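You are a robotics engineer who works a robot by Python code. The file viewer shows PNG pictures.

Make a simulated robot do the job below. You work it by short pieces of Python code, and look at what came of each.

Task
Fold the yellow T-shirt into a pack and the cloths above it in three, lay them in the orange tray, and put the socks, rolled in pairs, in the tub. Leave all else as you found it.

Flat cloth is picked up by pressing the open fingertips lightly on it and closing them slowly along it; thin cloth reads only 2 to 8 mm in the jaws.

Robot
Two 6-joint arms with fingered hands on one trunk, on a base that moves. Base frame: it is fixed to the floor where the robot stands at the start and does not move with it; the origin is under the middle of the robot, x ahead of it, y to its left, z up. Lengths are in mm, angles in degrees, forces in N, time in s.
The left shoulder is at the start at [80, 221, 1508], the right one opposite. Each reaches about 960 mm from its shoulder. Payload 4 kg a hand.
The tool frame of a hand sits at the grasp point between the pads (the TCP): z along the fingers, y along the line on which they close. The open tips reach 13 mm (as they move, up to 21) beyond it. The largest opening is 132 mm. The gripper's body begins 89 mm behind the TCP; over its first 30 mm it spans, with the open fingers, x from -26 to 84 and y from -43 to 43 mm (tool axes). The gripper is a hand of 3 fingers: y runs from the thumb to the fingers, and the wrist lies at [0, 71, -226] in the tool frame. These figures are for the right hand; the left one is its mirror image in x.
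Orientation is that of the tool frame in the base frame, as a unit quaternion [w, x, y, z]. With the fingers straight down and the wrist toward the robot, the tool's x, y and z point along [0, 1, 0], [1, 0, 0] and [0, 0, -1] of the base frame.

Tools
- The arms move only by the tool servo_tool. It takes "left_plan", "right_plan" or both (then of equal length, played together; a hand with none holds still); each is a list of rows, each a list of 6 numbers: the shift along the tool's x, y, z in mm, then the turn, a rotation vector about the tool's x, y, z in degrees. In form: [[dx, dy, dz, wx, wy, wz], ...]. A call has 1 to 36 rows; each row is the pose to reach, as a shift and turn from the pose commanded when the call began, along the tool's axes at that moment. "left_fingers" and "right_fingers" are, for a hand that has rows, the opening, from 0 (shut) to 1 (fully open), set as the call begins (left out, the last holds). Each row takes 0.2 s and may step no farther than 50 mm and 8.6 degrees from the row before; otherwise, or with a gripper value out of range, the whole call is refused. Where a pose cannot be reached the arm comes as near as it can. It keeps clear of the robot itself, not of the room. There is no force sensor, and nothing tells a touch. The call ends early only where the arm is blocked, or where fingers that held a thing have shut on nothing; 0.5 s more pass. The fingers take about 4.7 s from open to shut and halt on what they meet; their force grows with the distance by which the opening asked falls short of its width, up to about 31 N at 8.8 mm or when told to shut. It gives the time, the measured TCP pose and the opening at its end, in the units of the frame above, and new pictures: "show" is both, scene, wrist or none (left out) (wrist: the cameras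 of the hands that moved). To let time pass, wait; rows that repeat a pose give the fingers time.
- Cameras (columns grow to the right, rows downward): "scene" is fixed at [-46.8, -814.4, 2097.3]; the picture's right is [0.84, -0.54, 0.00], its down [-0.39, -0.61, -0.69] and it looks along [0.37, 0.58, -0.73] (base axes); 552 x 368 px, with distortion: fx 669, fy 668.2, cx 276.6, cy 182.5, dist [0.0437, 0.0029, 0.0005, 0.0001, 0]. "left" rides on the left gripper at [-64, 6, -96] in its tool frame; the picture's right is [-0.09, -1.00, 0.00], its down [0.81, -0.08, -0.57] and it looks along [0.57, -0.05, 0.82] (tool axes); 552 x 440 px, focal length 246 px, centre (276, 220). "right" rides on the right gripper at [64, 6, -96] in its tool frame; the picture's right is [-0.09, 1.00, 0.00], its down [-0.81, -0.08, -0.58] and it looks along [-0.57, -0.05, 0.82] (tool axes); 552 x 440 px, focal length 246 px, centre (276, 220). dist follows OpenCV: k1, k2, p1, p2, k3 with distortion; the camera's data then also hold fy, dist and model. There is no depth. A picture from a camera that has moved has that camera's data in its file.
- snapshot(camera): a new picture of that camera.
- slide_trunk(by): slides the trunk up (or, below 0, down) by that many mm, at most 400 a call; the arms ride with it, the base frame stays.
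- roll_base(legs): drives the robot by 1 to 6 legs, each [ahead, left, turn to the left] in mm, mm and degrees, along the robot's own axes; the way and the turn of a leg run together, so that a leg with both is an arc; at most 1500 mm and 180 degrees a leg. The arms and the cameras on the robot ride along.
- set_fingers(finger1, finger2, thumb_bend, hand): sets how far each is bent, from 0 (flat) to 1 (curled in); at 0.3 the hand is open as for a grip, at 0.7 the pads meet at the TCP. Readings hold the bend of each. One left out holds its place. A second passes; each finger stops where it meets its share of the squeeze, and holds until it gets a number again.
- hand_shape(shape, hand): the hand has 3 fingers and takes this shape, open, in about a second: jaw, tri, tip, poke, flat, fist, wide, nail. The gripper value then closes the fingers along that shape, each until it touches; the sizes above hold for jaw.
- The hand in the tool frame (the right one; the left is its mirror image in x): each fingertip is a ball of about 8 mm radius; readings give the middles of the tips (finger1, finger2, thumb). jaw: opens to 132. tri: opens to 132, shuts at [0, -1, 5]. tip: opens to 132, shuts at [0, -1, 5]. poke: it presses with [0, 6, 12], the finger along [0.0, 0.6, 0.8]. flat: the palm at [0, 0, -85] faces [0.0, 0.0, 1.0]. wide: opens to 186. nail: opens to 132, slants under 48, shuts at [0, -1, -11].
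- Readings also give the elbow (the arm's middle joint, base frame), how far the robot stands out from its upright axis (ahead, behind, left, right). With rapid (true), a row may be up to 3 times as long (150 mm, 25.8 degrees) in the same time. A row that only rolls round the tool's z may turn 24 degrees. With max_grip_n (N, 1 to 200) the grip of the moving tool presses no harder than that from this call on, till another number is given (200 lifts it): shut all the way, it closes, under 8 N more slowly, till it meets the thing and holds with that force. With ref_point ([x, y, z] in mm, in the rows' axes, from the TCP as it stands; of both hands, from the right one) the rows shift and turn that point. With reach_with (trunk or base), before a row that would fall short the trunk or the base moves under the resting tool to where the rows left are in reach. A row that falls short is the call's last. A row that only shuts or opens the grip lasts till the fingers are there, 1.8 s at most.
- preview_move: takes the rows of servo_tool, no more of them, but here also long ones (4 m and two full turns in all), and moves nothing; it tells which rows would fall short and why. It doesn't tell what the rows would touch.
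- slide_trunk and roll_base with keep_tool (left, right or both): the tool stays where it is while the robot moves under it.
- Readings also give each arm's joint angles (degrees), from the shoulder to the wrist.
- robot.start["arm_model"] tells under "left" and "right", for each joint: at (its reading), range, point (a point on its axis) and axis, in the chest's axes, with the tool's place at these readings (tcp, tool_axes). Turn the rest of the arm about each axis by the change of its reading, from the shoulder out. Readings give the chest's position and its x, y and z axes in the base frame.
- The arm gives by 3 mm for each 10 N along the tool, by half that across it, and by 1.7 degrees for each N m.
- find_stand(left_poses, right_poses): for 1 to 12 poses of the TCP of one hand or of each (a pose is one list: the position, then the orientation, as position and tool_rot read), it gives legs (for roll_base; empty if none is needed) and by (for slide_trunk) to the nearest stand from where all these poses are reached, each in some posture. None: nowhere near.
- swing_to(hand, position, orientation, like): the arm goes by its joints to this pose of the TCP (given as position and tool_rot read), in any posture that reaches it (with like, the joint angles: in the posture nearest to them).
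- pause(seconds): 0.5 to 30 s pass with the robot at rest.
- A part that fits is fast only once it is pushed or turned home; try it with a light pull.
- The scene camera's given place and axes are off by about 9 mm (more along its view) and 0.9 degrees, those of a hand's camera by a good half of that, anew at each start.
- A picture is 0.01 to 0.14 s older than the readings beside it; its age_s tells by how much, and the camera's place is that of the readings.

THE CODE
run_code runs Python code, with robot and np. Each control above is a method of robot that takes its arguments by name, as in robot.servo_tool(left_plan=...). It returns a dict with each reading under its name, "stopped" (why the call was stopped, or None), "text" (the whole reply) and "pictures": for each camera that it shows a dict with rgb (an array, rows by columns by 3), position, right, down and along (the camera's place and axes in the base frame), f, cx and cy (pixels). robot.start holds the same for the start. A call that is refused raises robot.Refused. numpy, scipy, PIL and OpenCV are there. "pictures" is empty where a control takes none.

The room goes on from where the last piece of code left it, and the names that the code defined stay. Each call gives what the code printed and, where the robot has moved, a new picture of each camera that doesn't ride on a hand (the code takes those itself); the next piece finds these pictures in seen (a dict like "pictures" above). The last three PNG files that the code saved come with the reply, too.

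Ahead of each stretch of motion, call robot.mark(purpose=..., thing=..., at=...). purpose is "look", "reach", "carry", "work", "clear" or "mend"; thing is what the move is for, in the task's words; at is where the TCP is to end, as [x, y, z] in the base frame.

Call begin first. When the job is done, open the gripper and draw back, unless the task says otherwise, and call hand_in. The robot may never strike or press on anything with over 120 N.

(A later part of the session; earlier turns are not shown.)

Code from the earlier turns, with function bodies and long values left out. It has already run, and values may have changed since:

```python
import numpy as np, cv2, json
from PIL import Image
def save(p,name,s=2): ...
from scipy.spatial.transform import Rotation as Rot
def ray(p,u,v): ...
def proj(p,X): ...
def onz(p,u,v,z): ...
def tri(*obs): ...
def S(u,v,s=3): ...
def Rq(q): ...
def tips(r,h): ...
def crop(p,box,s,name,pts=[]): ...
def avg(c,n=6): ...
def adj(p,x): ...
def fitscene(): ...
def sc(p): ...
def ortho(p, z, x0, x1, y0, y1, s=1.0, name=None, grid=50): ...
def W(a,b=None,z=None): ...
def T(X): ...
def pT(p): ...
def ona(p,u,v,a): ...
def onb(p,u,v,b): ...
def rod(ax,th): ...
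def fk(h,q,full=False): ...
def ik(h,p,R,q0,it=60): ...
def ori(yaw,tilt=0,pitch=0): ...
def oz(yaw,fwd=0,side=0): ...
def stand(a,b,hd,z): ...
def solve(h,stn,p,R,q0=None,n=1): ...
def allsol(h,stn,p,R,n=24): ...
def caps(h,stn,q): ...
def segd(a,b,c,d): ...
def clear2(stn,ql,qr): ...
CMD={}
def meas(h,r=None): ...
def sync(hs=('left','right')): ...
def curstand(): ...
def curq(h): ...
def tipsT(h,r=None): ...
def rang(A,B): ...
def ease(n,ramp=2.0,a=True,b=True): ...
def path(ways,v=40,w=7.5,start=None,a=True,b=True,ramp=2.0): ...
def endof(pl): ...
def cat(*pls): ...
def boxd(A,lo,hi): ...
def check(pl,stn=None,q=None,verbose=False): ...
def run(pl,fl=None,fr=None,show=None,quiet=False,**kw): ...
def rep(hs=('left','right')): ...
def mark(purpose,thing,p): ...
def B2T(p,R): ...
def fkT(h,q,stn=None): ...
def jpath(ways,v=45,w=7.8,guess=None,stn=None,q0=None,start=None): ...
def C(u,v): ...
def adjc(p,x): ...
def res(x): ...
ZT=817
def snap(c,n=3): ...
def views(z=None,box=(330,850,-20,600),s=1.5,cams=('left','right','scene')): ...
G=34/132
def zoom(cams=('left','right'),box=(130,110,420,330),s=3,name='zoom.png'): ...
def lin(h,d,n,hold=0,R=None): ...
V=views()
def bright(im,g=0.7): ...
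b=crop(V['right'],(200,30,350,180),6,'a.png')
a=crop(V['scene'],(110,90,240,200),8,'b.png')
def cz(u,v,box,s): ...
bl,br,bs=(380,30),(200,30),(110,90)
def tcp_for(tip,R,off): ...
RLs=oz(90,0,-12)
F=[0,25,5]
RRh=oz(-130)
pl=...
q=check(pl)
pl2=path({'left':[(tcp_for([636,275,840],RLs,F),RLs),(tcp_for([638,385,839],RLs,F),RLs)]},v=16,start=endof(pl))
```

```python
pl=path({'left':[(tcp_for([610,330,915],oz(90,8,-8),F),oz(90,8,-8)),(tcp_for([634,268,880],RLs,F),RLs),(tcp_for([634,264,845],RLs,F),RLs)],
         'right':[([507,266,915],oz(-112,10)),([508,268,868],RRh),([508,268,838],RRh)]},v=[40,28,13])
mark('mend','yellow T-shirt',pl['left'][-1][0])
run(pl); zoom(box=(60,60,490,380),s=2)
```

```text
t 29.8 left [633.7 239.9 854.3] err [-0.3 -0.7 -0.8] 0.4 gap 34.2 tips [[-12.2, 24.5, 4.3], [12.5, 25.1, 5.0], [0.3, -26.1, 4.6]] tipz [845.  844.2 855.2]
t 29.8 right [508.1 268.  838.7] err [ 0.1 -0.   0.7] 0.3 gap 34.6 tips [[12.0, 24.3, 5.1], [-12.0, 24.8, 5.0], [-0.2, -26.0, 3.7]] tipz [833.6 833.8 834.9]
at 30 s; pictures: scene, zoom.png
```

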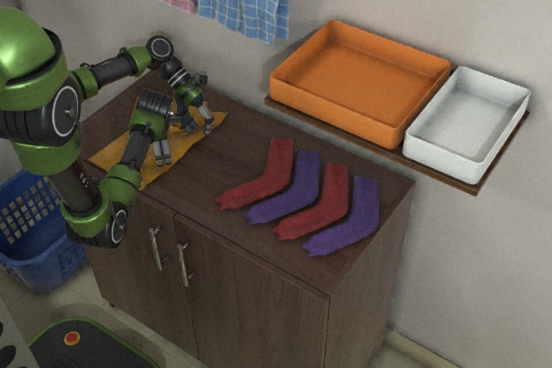

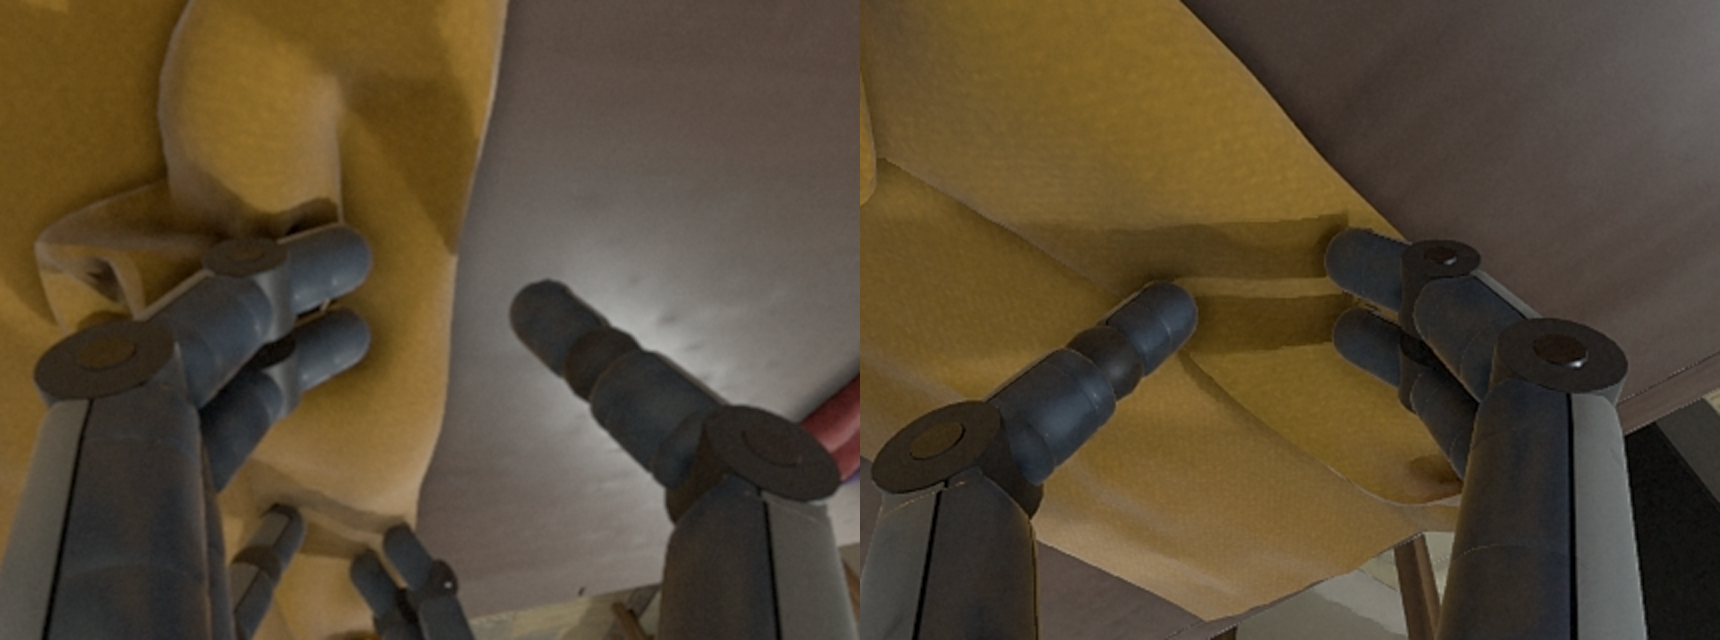

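```python
pl=path({'left':[(tcp_for([634,278,838],RLs,F),RLs),(tcp_for([636,392,837],RLs,F),RLs)],'right':[([508,268,836.5],RRh),([508,268,836.5],RRh)]},v=14)
mark('mend','yellow T-shirt',pl['left'][-1][0])
run(pl); zoom(box=(60,60,490,380),s=2); V=views(cams=('scene',))
```

```text
t 32.5 left [636.3 368.4 845.8] err [ 0.3 -0.2 -1.3] 0.4 gap 34.6 tips [[-12.2, 24.5, 4.3], [12.5, 25.1, 5.0], [0.3, -26.1, 4.6]] tipz [836.5 835.7 846.7]
t 32.5 right [508.1 268.4 837.7] err [0.1 0.4 1.2] 0.3 gap 26.9 tips [[12.2, 20.1, 5.4], [-12.3, 20.0, 3.8], [-0.2, -21.0, 4.1]] tipz [832.3 834.  833.5]
at 33 s; pictures: scene, zoom.png, top.png
```

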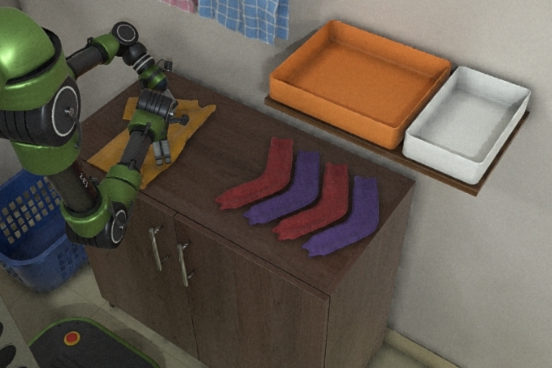

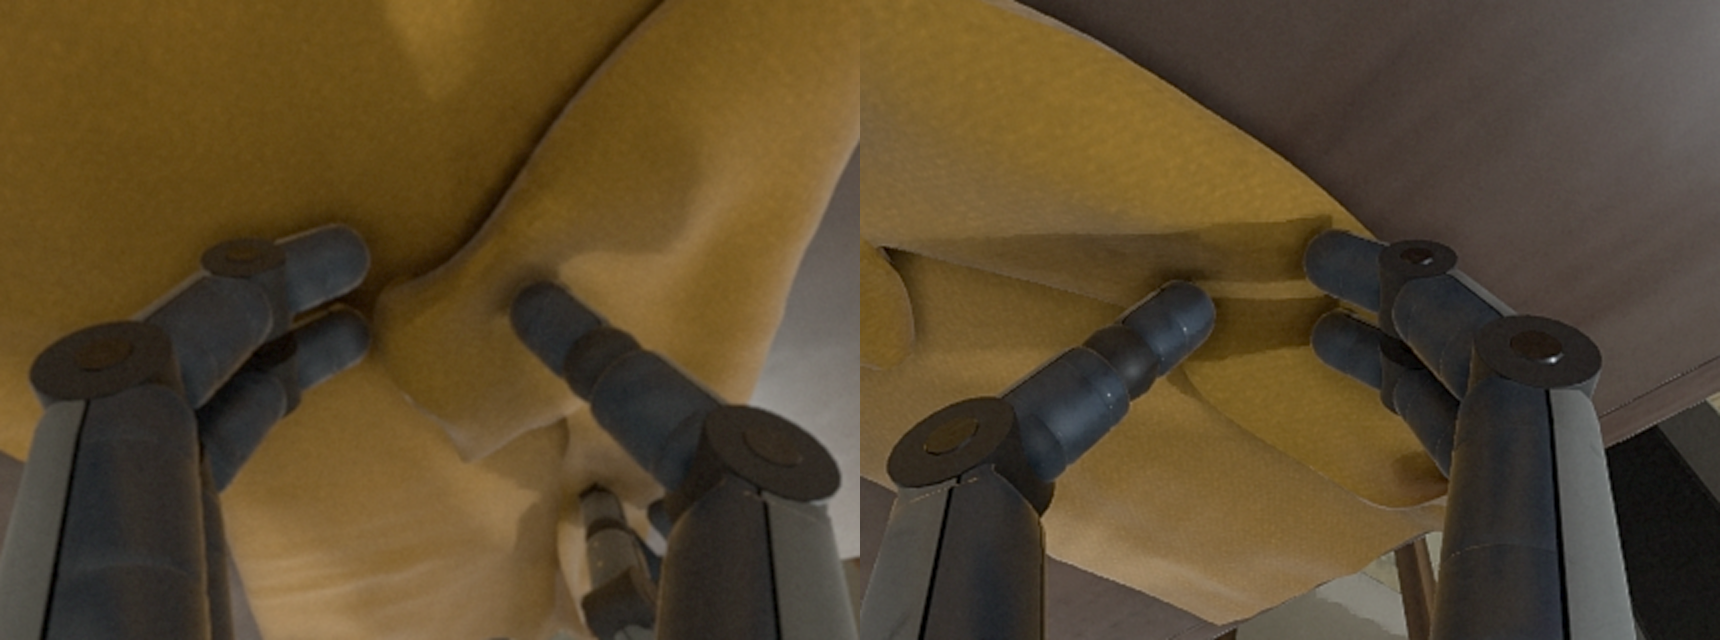

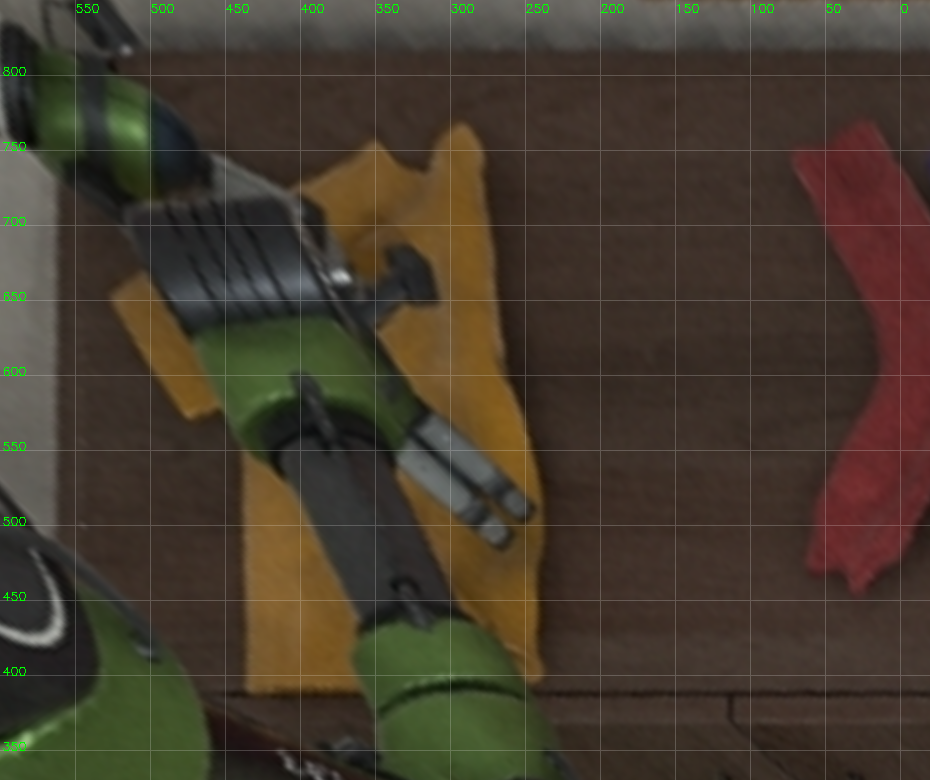

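```python
pl=path({'left':[([636,385,885],oz(90,3,-10)),([600,460,975],oz(90,28))],
         'right':[([506,270,875],oz(-126,3)),([470,330,965],oz(-92,30))]},v=[22,35])
check(pl)
mark('reach','yellow T-shirt',pl['left'][-1][0])
run(pl,fl=G,fr=G); V=views()
Image.fromarray(bright(np.hstack([ortho(V[c],ZT+6,360,800,180,560,2) for c in('left','right')]))).save('c.png')
```

```text
rows 10 {'left': [0.0, 0.0, 20.6, 6.4], 'right': [0.0, 0.0, 23.8, 5.7]} arms 90 {'shelf': (205, 'r', 3, 1), 'trayfront': (220, 'r', 3, 2), 'wall': (105, 'l', 6, 0), 'top': (94, 'r', 4, 0)}
   q {'left': [3.0, 10.0, 108.0, 42.0, -92.0, 88.0], 'right': [-35.0, -2.0, 120.0, 18.0, -72.0, 117.0]}
t 36.0 left [600.6 460.1 973.7] err [ 0.6  0.1 -1.3] 0.4 gap 34.6 tips [[-12.2, 24.5, 4.3], [12.5, 25.1, 5.0], [0.3, -26.1, 4.6]] tipz [975.6 963.5 969.4]
t 36.0 right [470.  330.4 964. ] err [ 0.   0.4 -1. ] 0.2 gap 33.9 tips [[12.2, 25.7, 4.7], [-11.3, 24.5, 5.8], [-0.9, -25.9, 5.0]] tipz [965.5 952.9 959.7]
at 36 s; pictures: scene, hands.png, top.png, c.png
```

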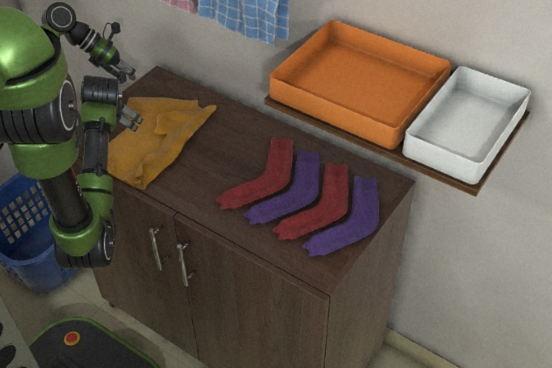

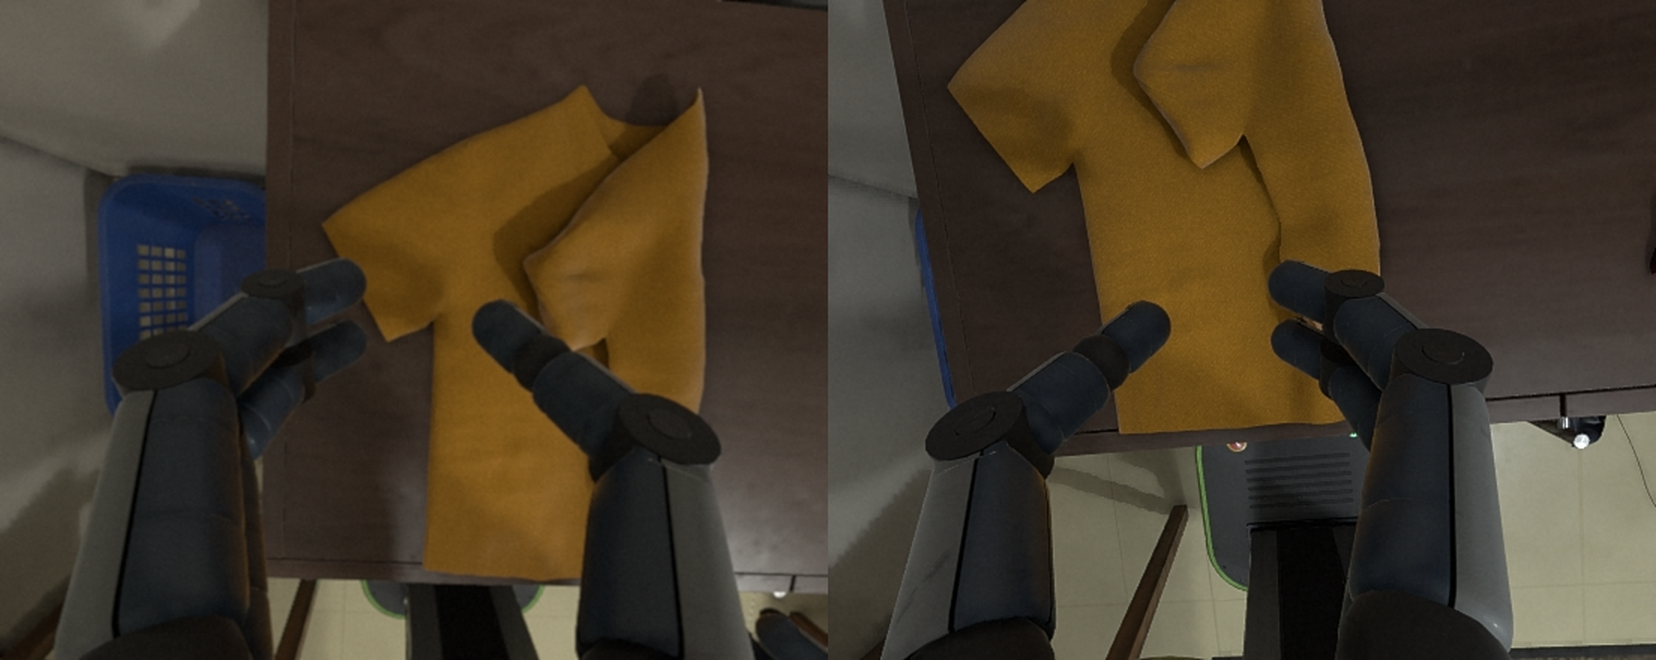

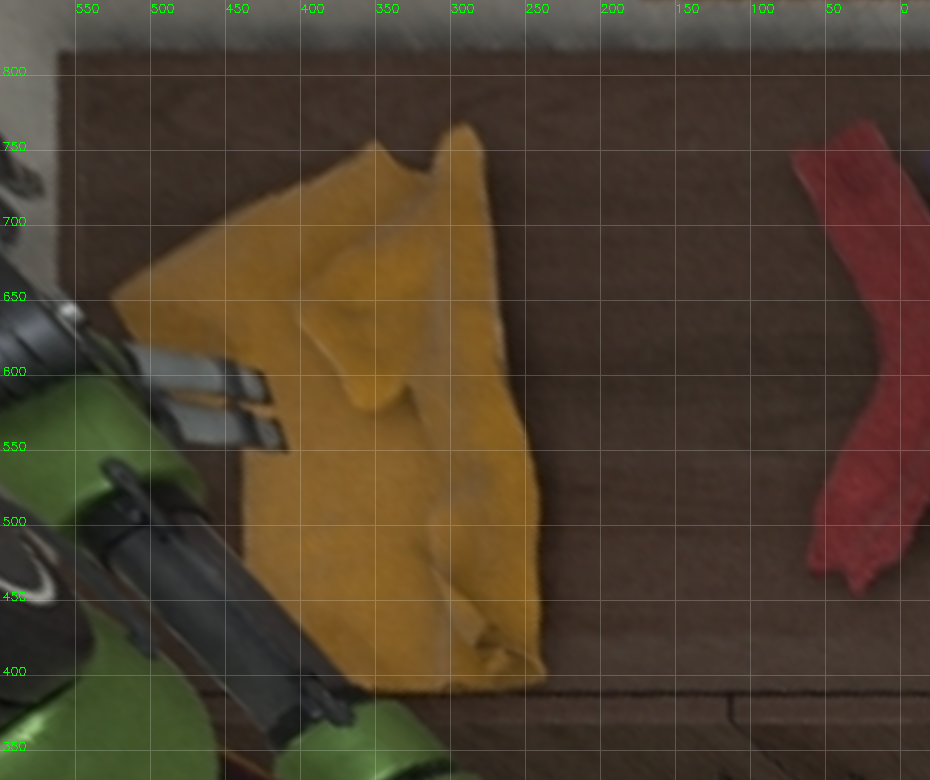

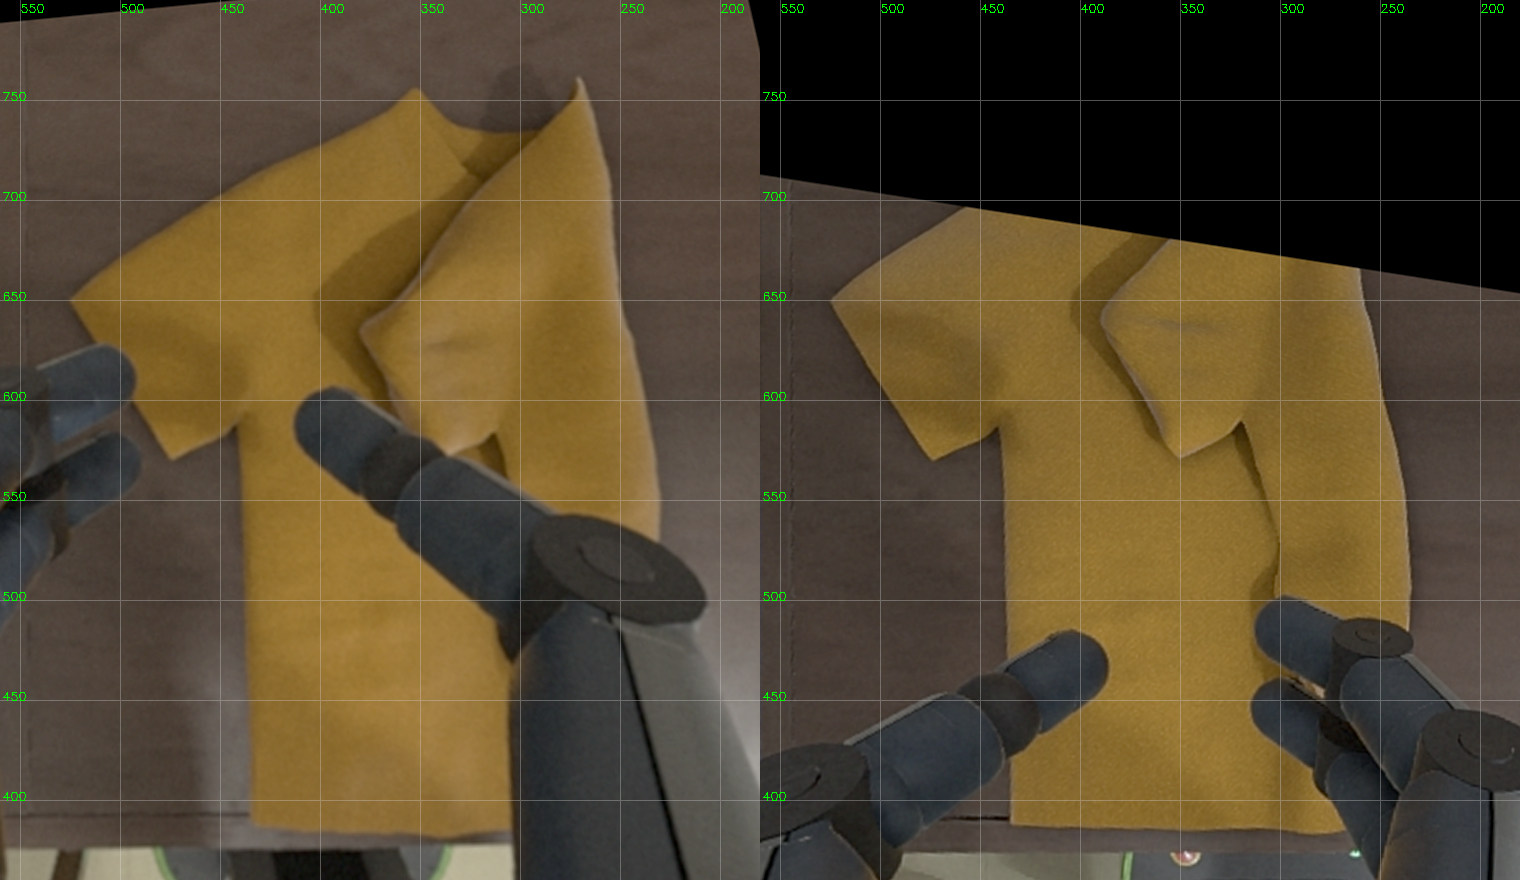

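```python
G=26/132
RL2=oz(118)@Rot.from_euler('x',0,degrees=True).as_matrix()
pl=path({'left':[([632,486,885],oz(112,5)),([638,490,850],RL2),([638,490,834.2],RL2)],
         'right':[([420,400,885],oz(-90,5)),([409,411,850],oz(-90)),([409,411,834.5],oz(-90))]},v=[38,22,9])
check(pl)
mark('reach','yellow T-shirt',pl['left'][-1][0])
run(pl,fl=G,fr=G); zoom()
```

```text
rows 9 {'left': [0.0, 0.0, 23.2, 6.9], 'right': [0.0, 0.0, 28.2, 4.9]} arms 45 {'shelf': (293, 'r', 3, 0), 'trayfront': (305, 'r', 3, 0), 'wall': (113, 'l', 6, 8), 'top': (84, 'l', 4, 8)}
   q {'left': [5.0, 25.0, 68.0, 37.0, -77.0, 110.0], 'right': [-39.0, 8.0, 91.0, 31.0, -74.0, 128.0]}
t 38.1 left [638.1 489.4 836.4] err [ 0.1 -0.6  2.2] 0.1 gap 26.2 tips [[-11.9, 21.0, 4.4], [12.0, 21.0, 5.7], [0.5, -21.8, 3.9]] tipz [832.  830.7 832.5]
t 38.1 right [408.7 411.6 835.8] err [-0.3  0.6  1.3] 0.2 gap 26.2 tips [[12.2, 20.8, 5.6], [-12.2, 21.0, 5.3], [-0.3, -22.1, 5.0]] tipz [830.2 830.6 830.8]
at 38 s; pictures: scene, zoom.png
```

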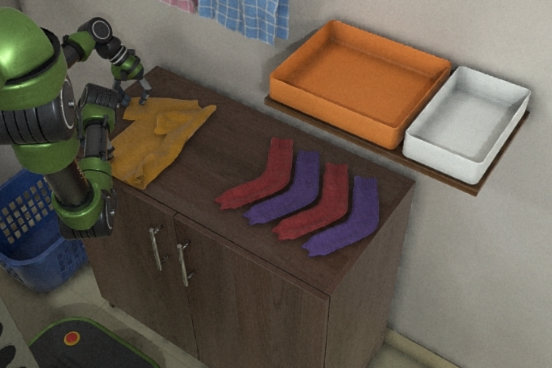

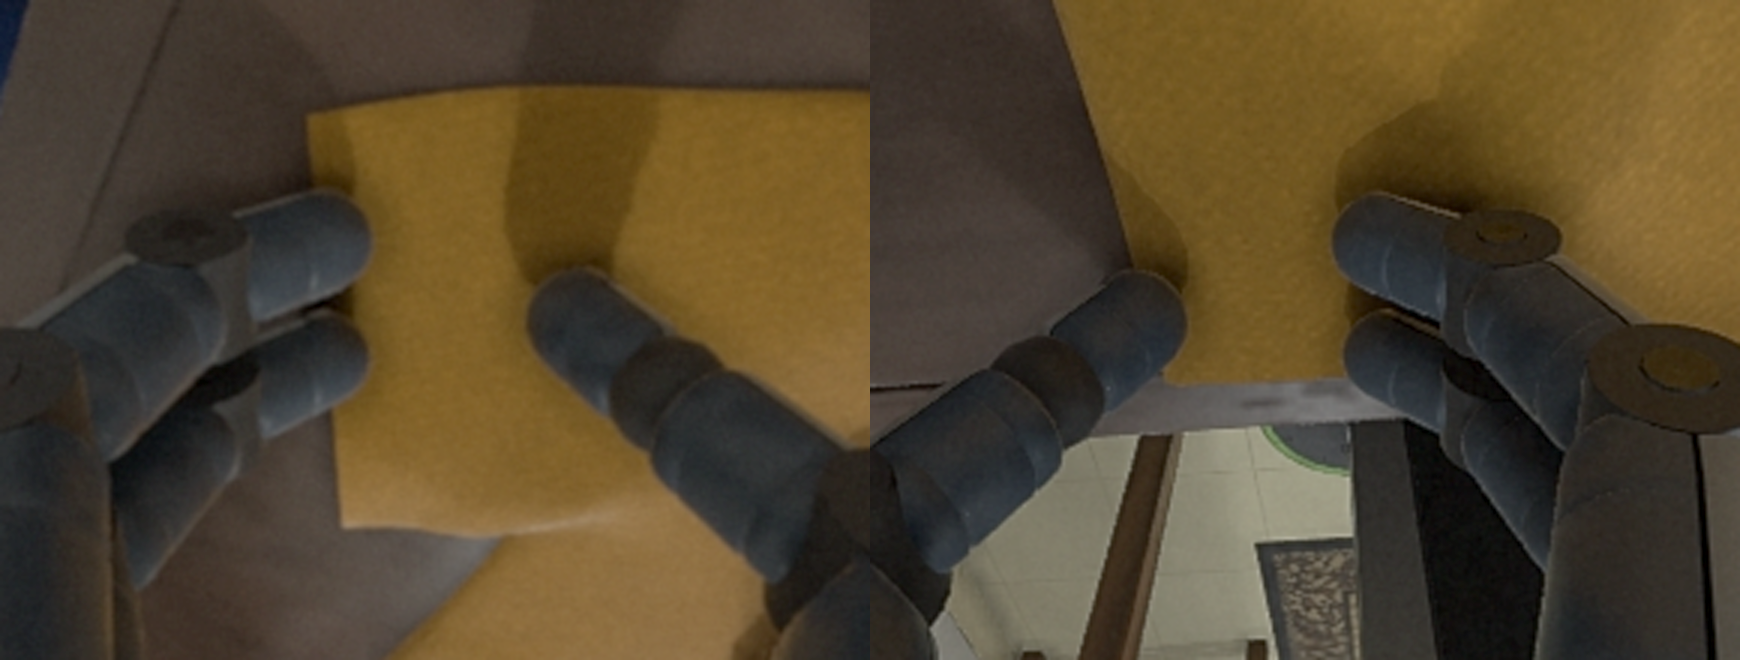

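```python
dL=-RL2[:,1]*15
pl={'left':lin('left',dL,4,2),'right':lin('right',[0,-15,0],4,2)}
mark('work','yellow T-shirt',pl['left'][-1][0])
run(pl,fl=0,fr=0,max_grip_n=15); zoom(name='z0.png')
pl=path({'left':[([648,458,866],oz(112,0,3))],'right':[([409,386,853],oz(-90,0,3))]},v=13)
run(pl); V=views(cams=('scene',)); zoom(box=(60,60,490,380),s=2)
```

```text
t 40.1 left [646.3 477.  836.6] err [1.2 0.2 2.4] 0.1 gap 0.0 tips [[-12.8, 5.3, 6.1], [12.6, 15.2, 4.8], [0.2, -6.7, 4.6]] tipz [830.5 831.8 832. ]
t 40.1 right [409.2 397.8 835.6] err [0.2 1.8 1.1] 0.2 gap 0.0 tips [[12.0, 3.1, 4.9], [-11.5, 3.0, 4.7], [-0.3, -4.4, 4.0]] tipz [830.7 830.9 831.6]
t 42.5 left [648.2 457.3 864.8] err [ 0.2 -0.7 -1.2] 0.2 gap 0.0 tips [[-11.8, 3.7, 4.7], [12.3, 10.3, 4.1], [0.2, -2.9, 2.8]] tipz [860.5 861.  861.9]
t 42.5 right [409.1 387.  852.4] err [ 0.1  1.  -0.6] 0.1 gap 0.0 tips [[12.0, 4.0, 4.4], [-12.1, 3.4, 5.1], [-0.3, -4.4, 4.0]] tipz [847.8 847.2 848.6]
at 44 s; pictures: scene, z0.png, top.png, zoom.png
```

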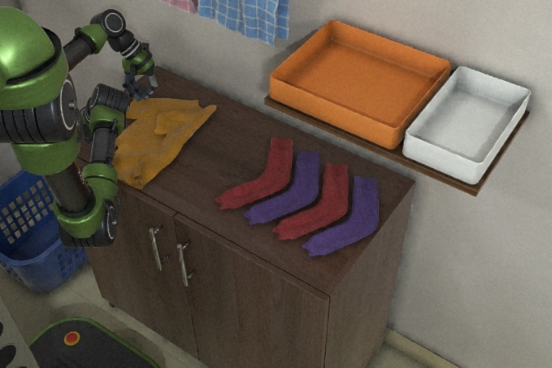

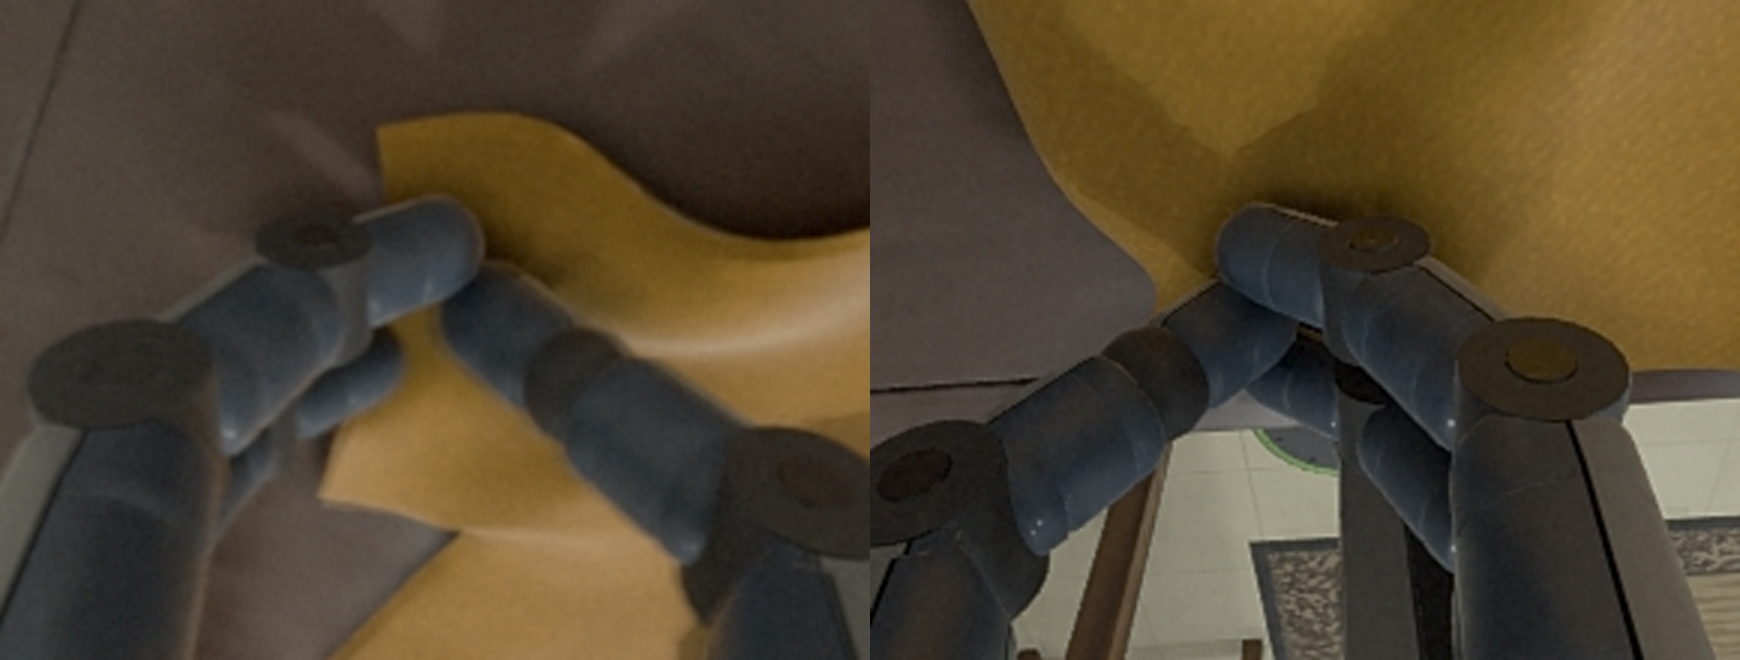

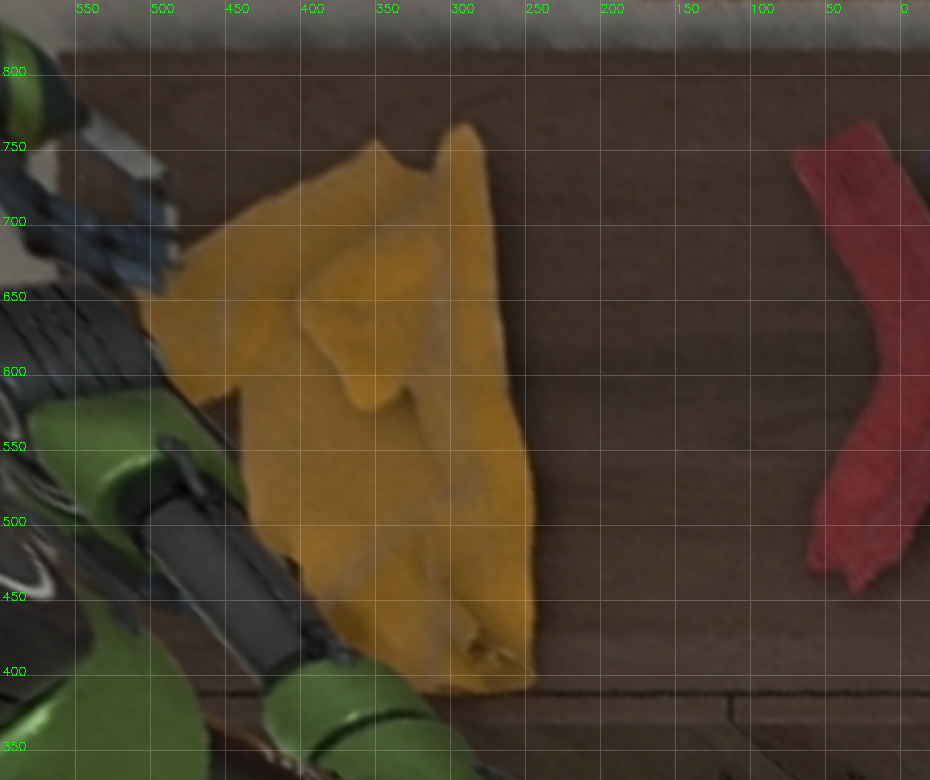

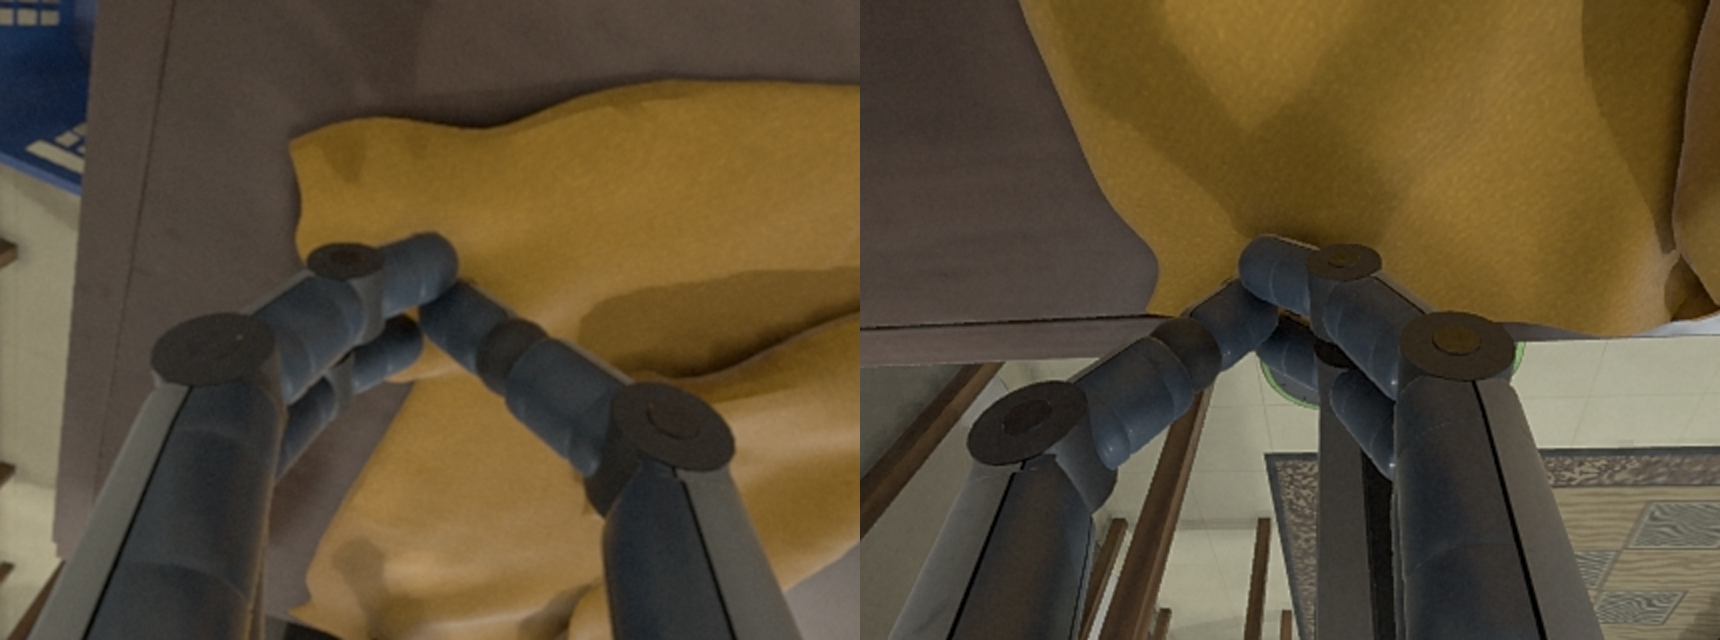

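```python
V=views(cams=('left','right'))
Image.fromarray(bright(np.hstack([ortho(V['left'],823,540,740,380,560,4,grid=20),ortho(V['right'],823,350,550,300,480,4,grid=20)]))).save('c.png')
```

```text
at 46 s; pictures: hands.png, c.png
```

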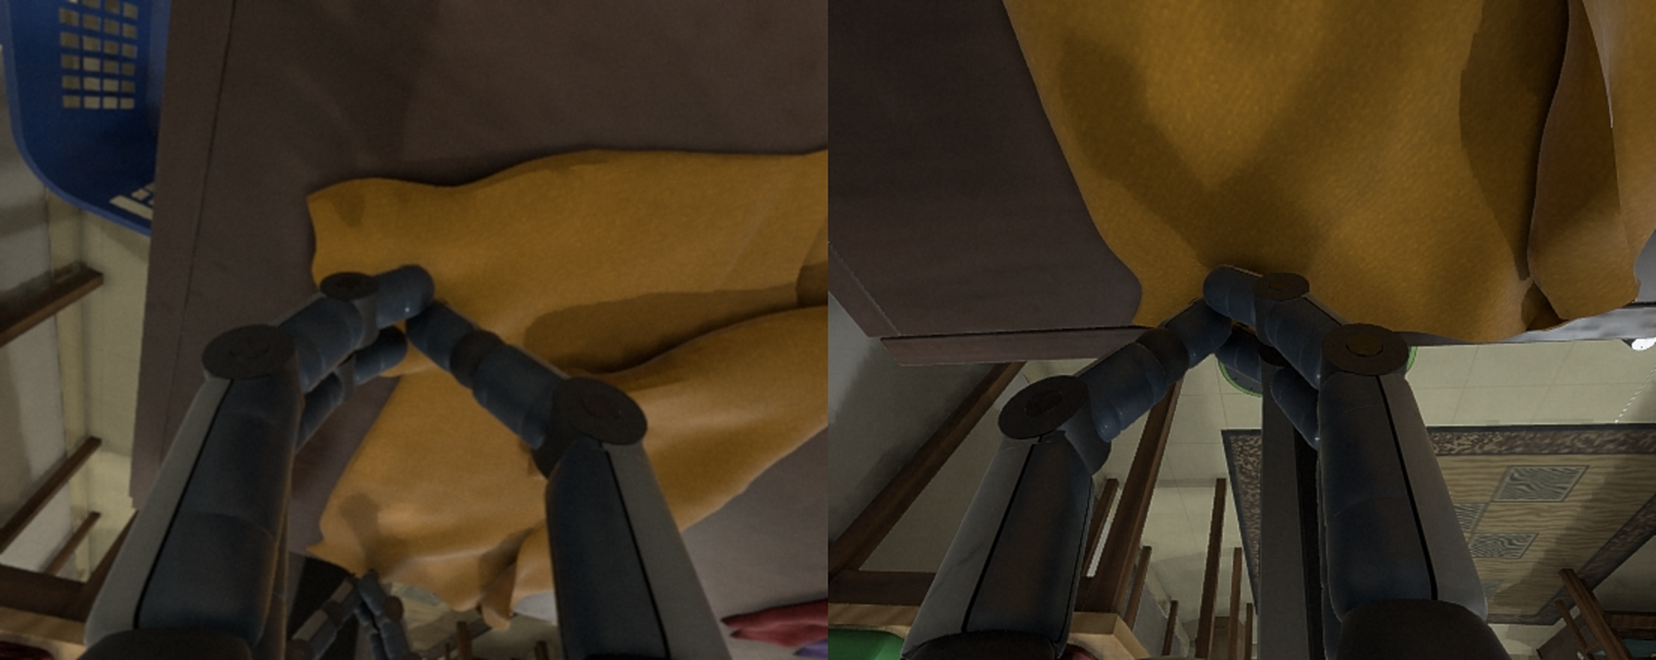

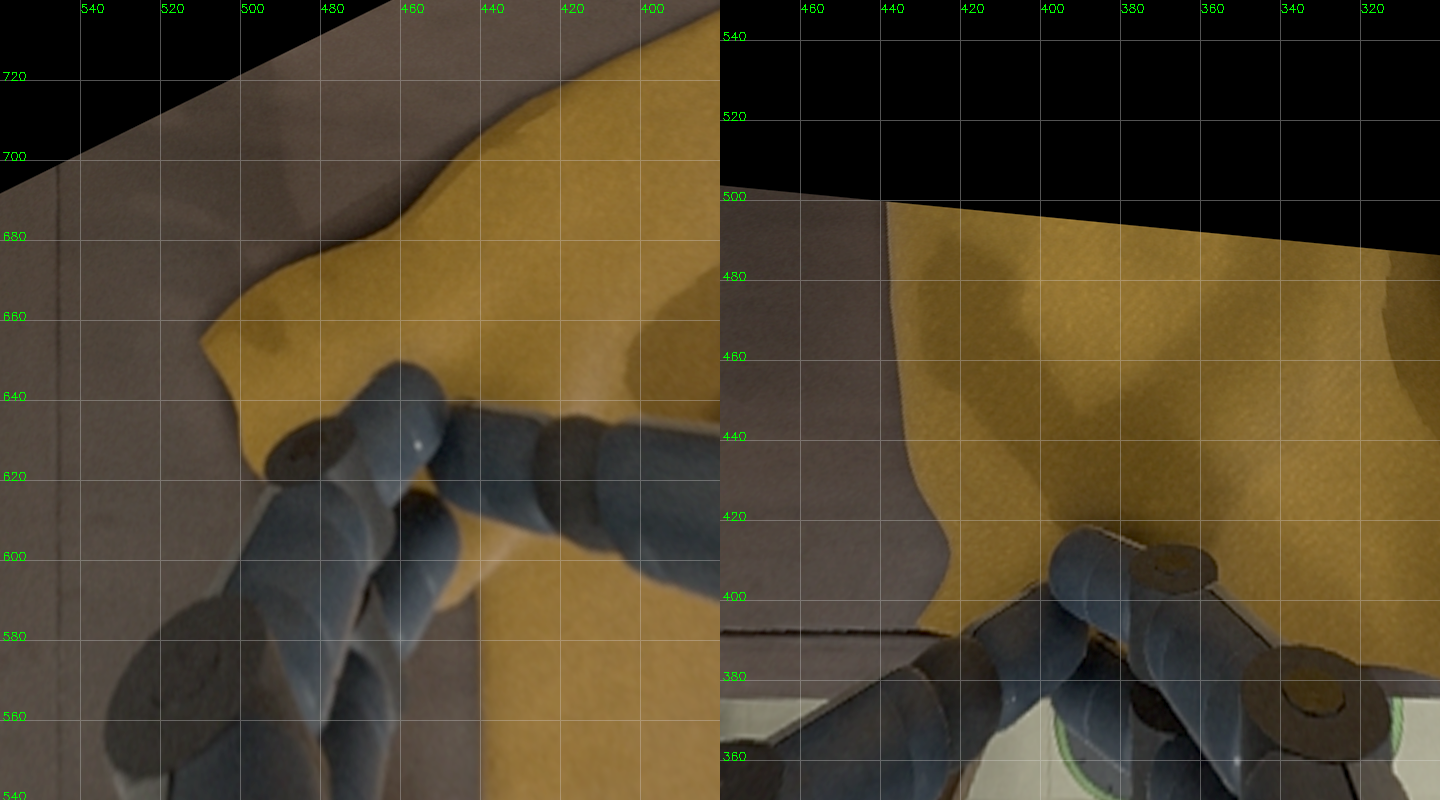

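```python
pl=path({'left':[([645,470,856],RL2),([644.5,471,842],RL2),([644.5,471,832.8],RL2)],
         'right':[([412,392,851],oz(-90)),([413,393,842],oz(-90)),([413,393,832.8],oz(-90))]},v=[5,5,5])
print(len(pl['left']))
mark('mend','yellow T-shirt',pl['left'][-1][0])
run(pl,fl=40/132,fr=37/132,max_grip_n=200); zoom(name='z0.png')
```

```text
10
t 49.0 left [645.1 470.3 836.5] err [ 0.6 -0.7  3.7] 0.1 gap 40.0 tips [[-12.7, 27.8, 5.1], [12.2, 28.0, 4.8], [0.3, -29.5, 4.3]] tipz [831.4 831.7 832.2]
t 49.0 right [413.  393.8 835.5] err [-0.   0.8  2.7] 0.1 gap 38.1 tips [[11.5, 26.3, 5.4], [-12.4, 27.2, 4.9], [0.0, -27.3, 3.9]] tipz [830.1 830.5 831.7]
at 49 s; pictures: scene, z0.png
```

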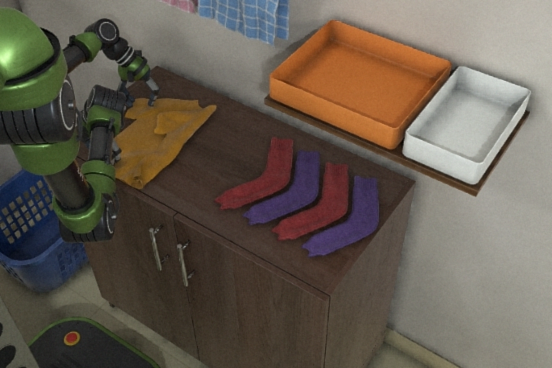

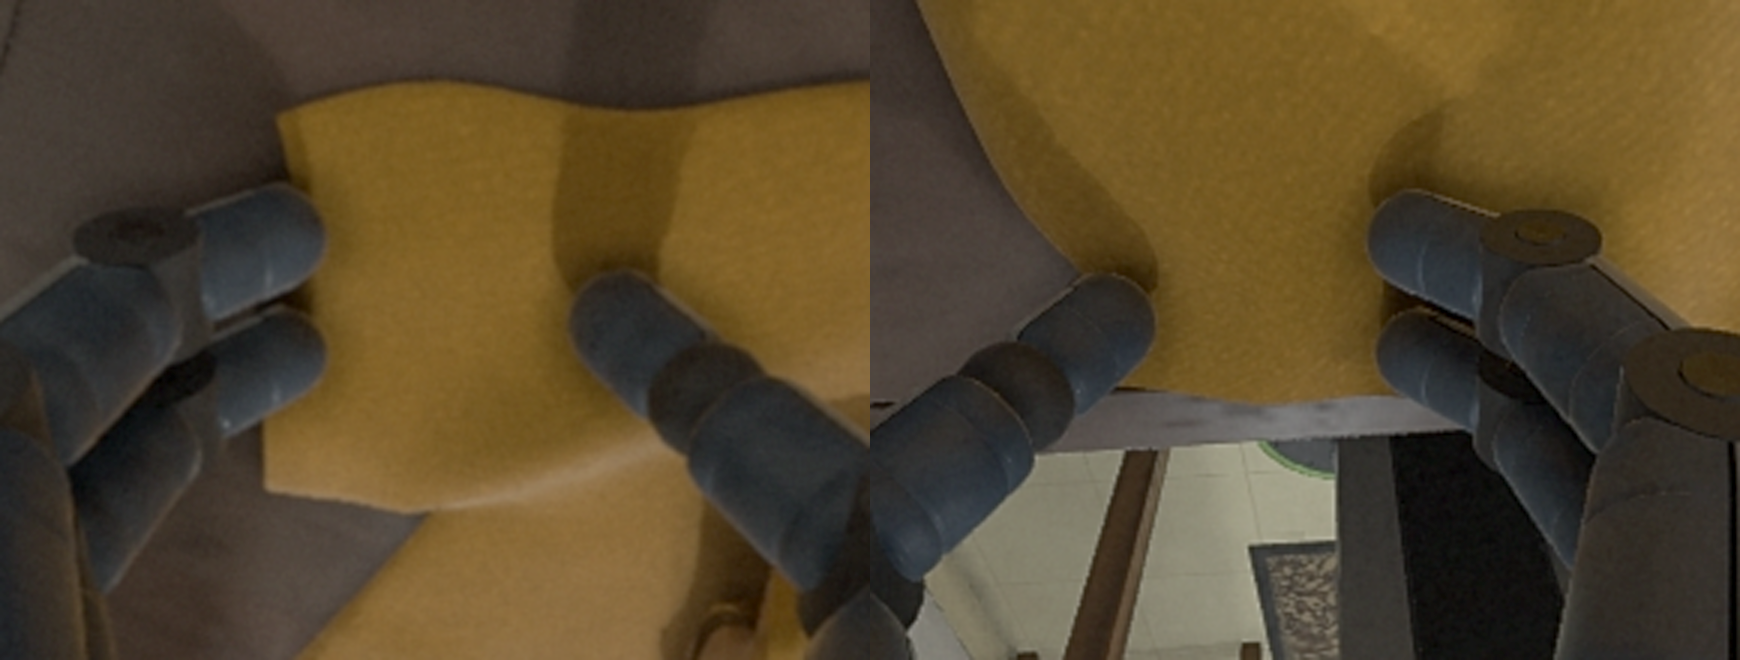

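```python
p,R=CMD['left']; n=-R[:,1]
pl={'left':[(p+[0,0,7]+n*1,R),(p+[0,0,7]+n*5,R),(p+[0,0,1]+n*6,R),(p+n*6,R)]}
mark('mend','yellow T-shirt',pl['left'][-1][0])
run(pl)
pl={'left':lin('left',n*12,6,3),'right':lin('right',[0,-10,0],6,3)}
run(pl,fl=0,fr=0); zoom(name='z0.png')
```

```text
t 50.3 left [647.6 465.5 836.3] err [ 0.3 -0.2  3.5] 0.1 gap 39.7 tips [[-12.7, 27.8, 5.1], [12.2, 28.0, 4.8], [0.1, -27.9, 4.0]] tipz [831.2 831.5 832.3]
t 52.8 left [654.  454.3 836. ] err [ 1.  -0.8  3.2] 0.2 gap 6.7 tips [[-11.6, 7.5, 7.2], [12.5, 16.8, 4.2], [0.4, -11.5, 3.7]] tipz [828.8 831.8 832.3]
t 52.8 right [413.3 384.3 834.6] err [0.3 1.3 1.8] 0.2 gap 1.0 tips [[11.3, 5.8, 2.5], [-13.0, 5.1, 4.2], [-0.8, -5.9, 2.5]] tipz [832.1 830.4 832.1]
at 53 s; pictures: scene, z0.png
```

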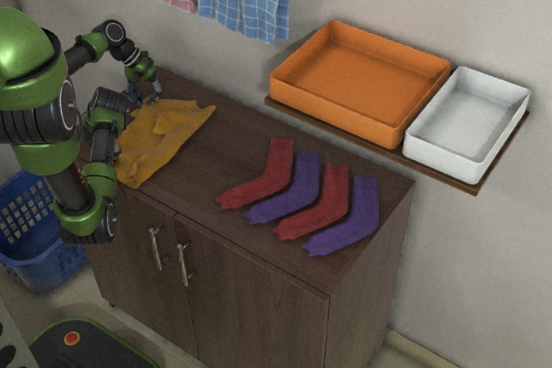

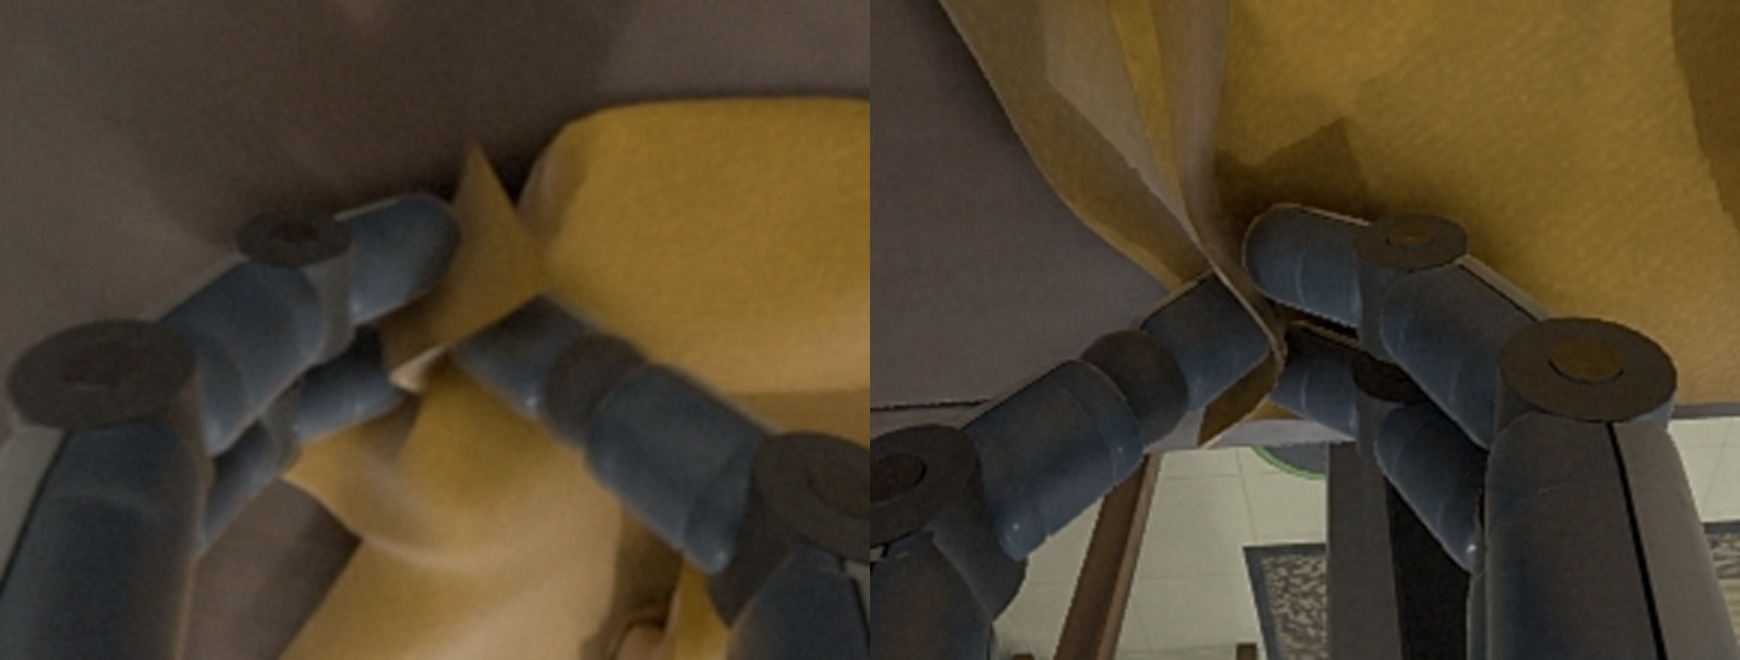

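```python
pl=path({'left':[([652,443,868],oz(110,0,3)),([651,396,906],oz(95,0,10)),([652,338,892],oz(82,0,18)),([654,298,854],oz(74,0,22))],
         'right':[([411,381,850],oz(-90,0,3)),([410,368,860],oz(-90,0,10)),([409,348,858],oz(-90,0,16)),([408,334,848],oz(-90,0,20))]},v=20)
check(pl)
mark('work','yellow T-shirt',pl['left'][-1][0])
run(pl); V=views()
```

```text
rows 12 {'left': [0.0, 0.0, 18.6, 11.6], 'right': [0.0, 0.0, 38.2, 2.9]} arms 58 {'shelf': (233, 'r', 3, 11), 'trayfront': (254, 'r', 3, 11), 'wall': (87, 'l', 6, 11), 'top': (87, 'r', 4, 0)}
   q {'left': [-21.0, 54.0, 21.0, 20.0, -79.0, 92.0], 'right': [-20.0, -4.0, 101.0, 57.0, -76.0, 107.0]}
t 56.4 left [655.  297.  853.8] err [ 1.  -1.  -0.2] 0.3 gap 7.0 tips [[-11.8, 7.2, 6.1], [11.8, 12.1, 2.8], [0.0, -5.8, 1.3]] tipz [849.5 856.8 850.5]
t 56.4 right [407.7 333.9 847.4] err [-0.3 -0.1 -0.6] 0.1 gap 1.3 tips [[12.0, 6.2, 3.7], [-13.0, 5.1, 4.2], [-0.2, -6.0, 1.5]] tipz [841.8 841.7 848. ]
at 56 s; pictures: scene, hands.png, top.png
```

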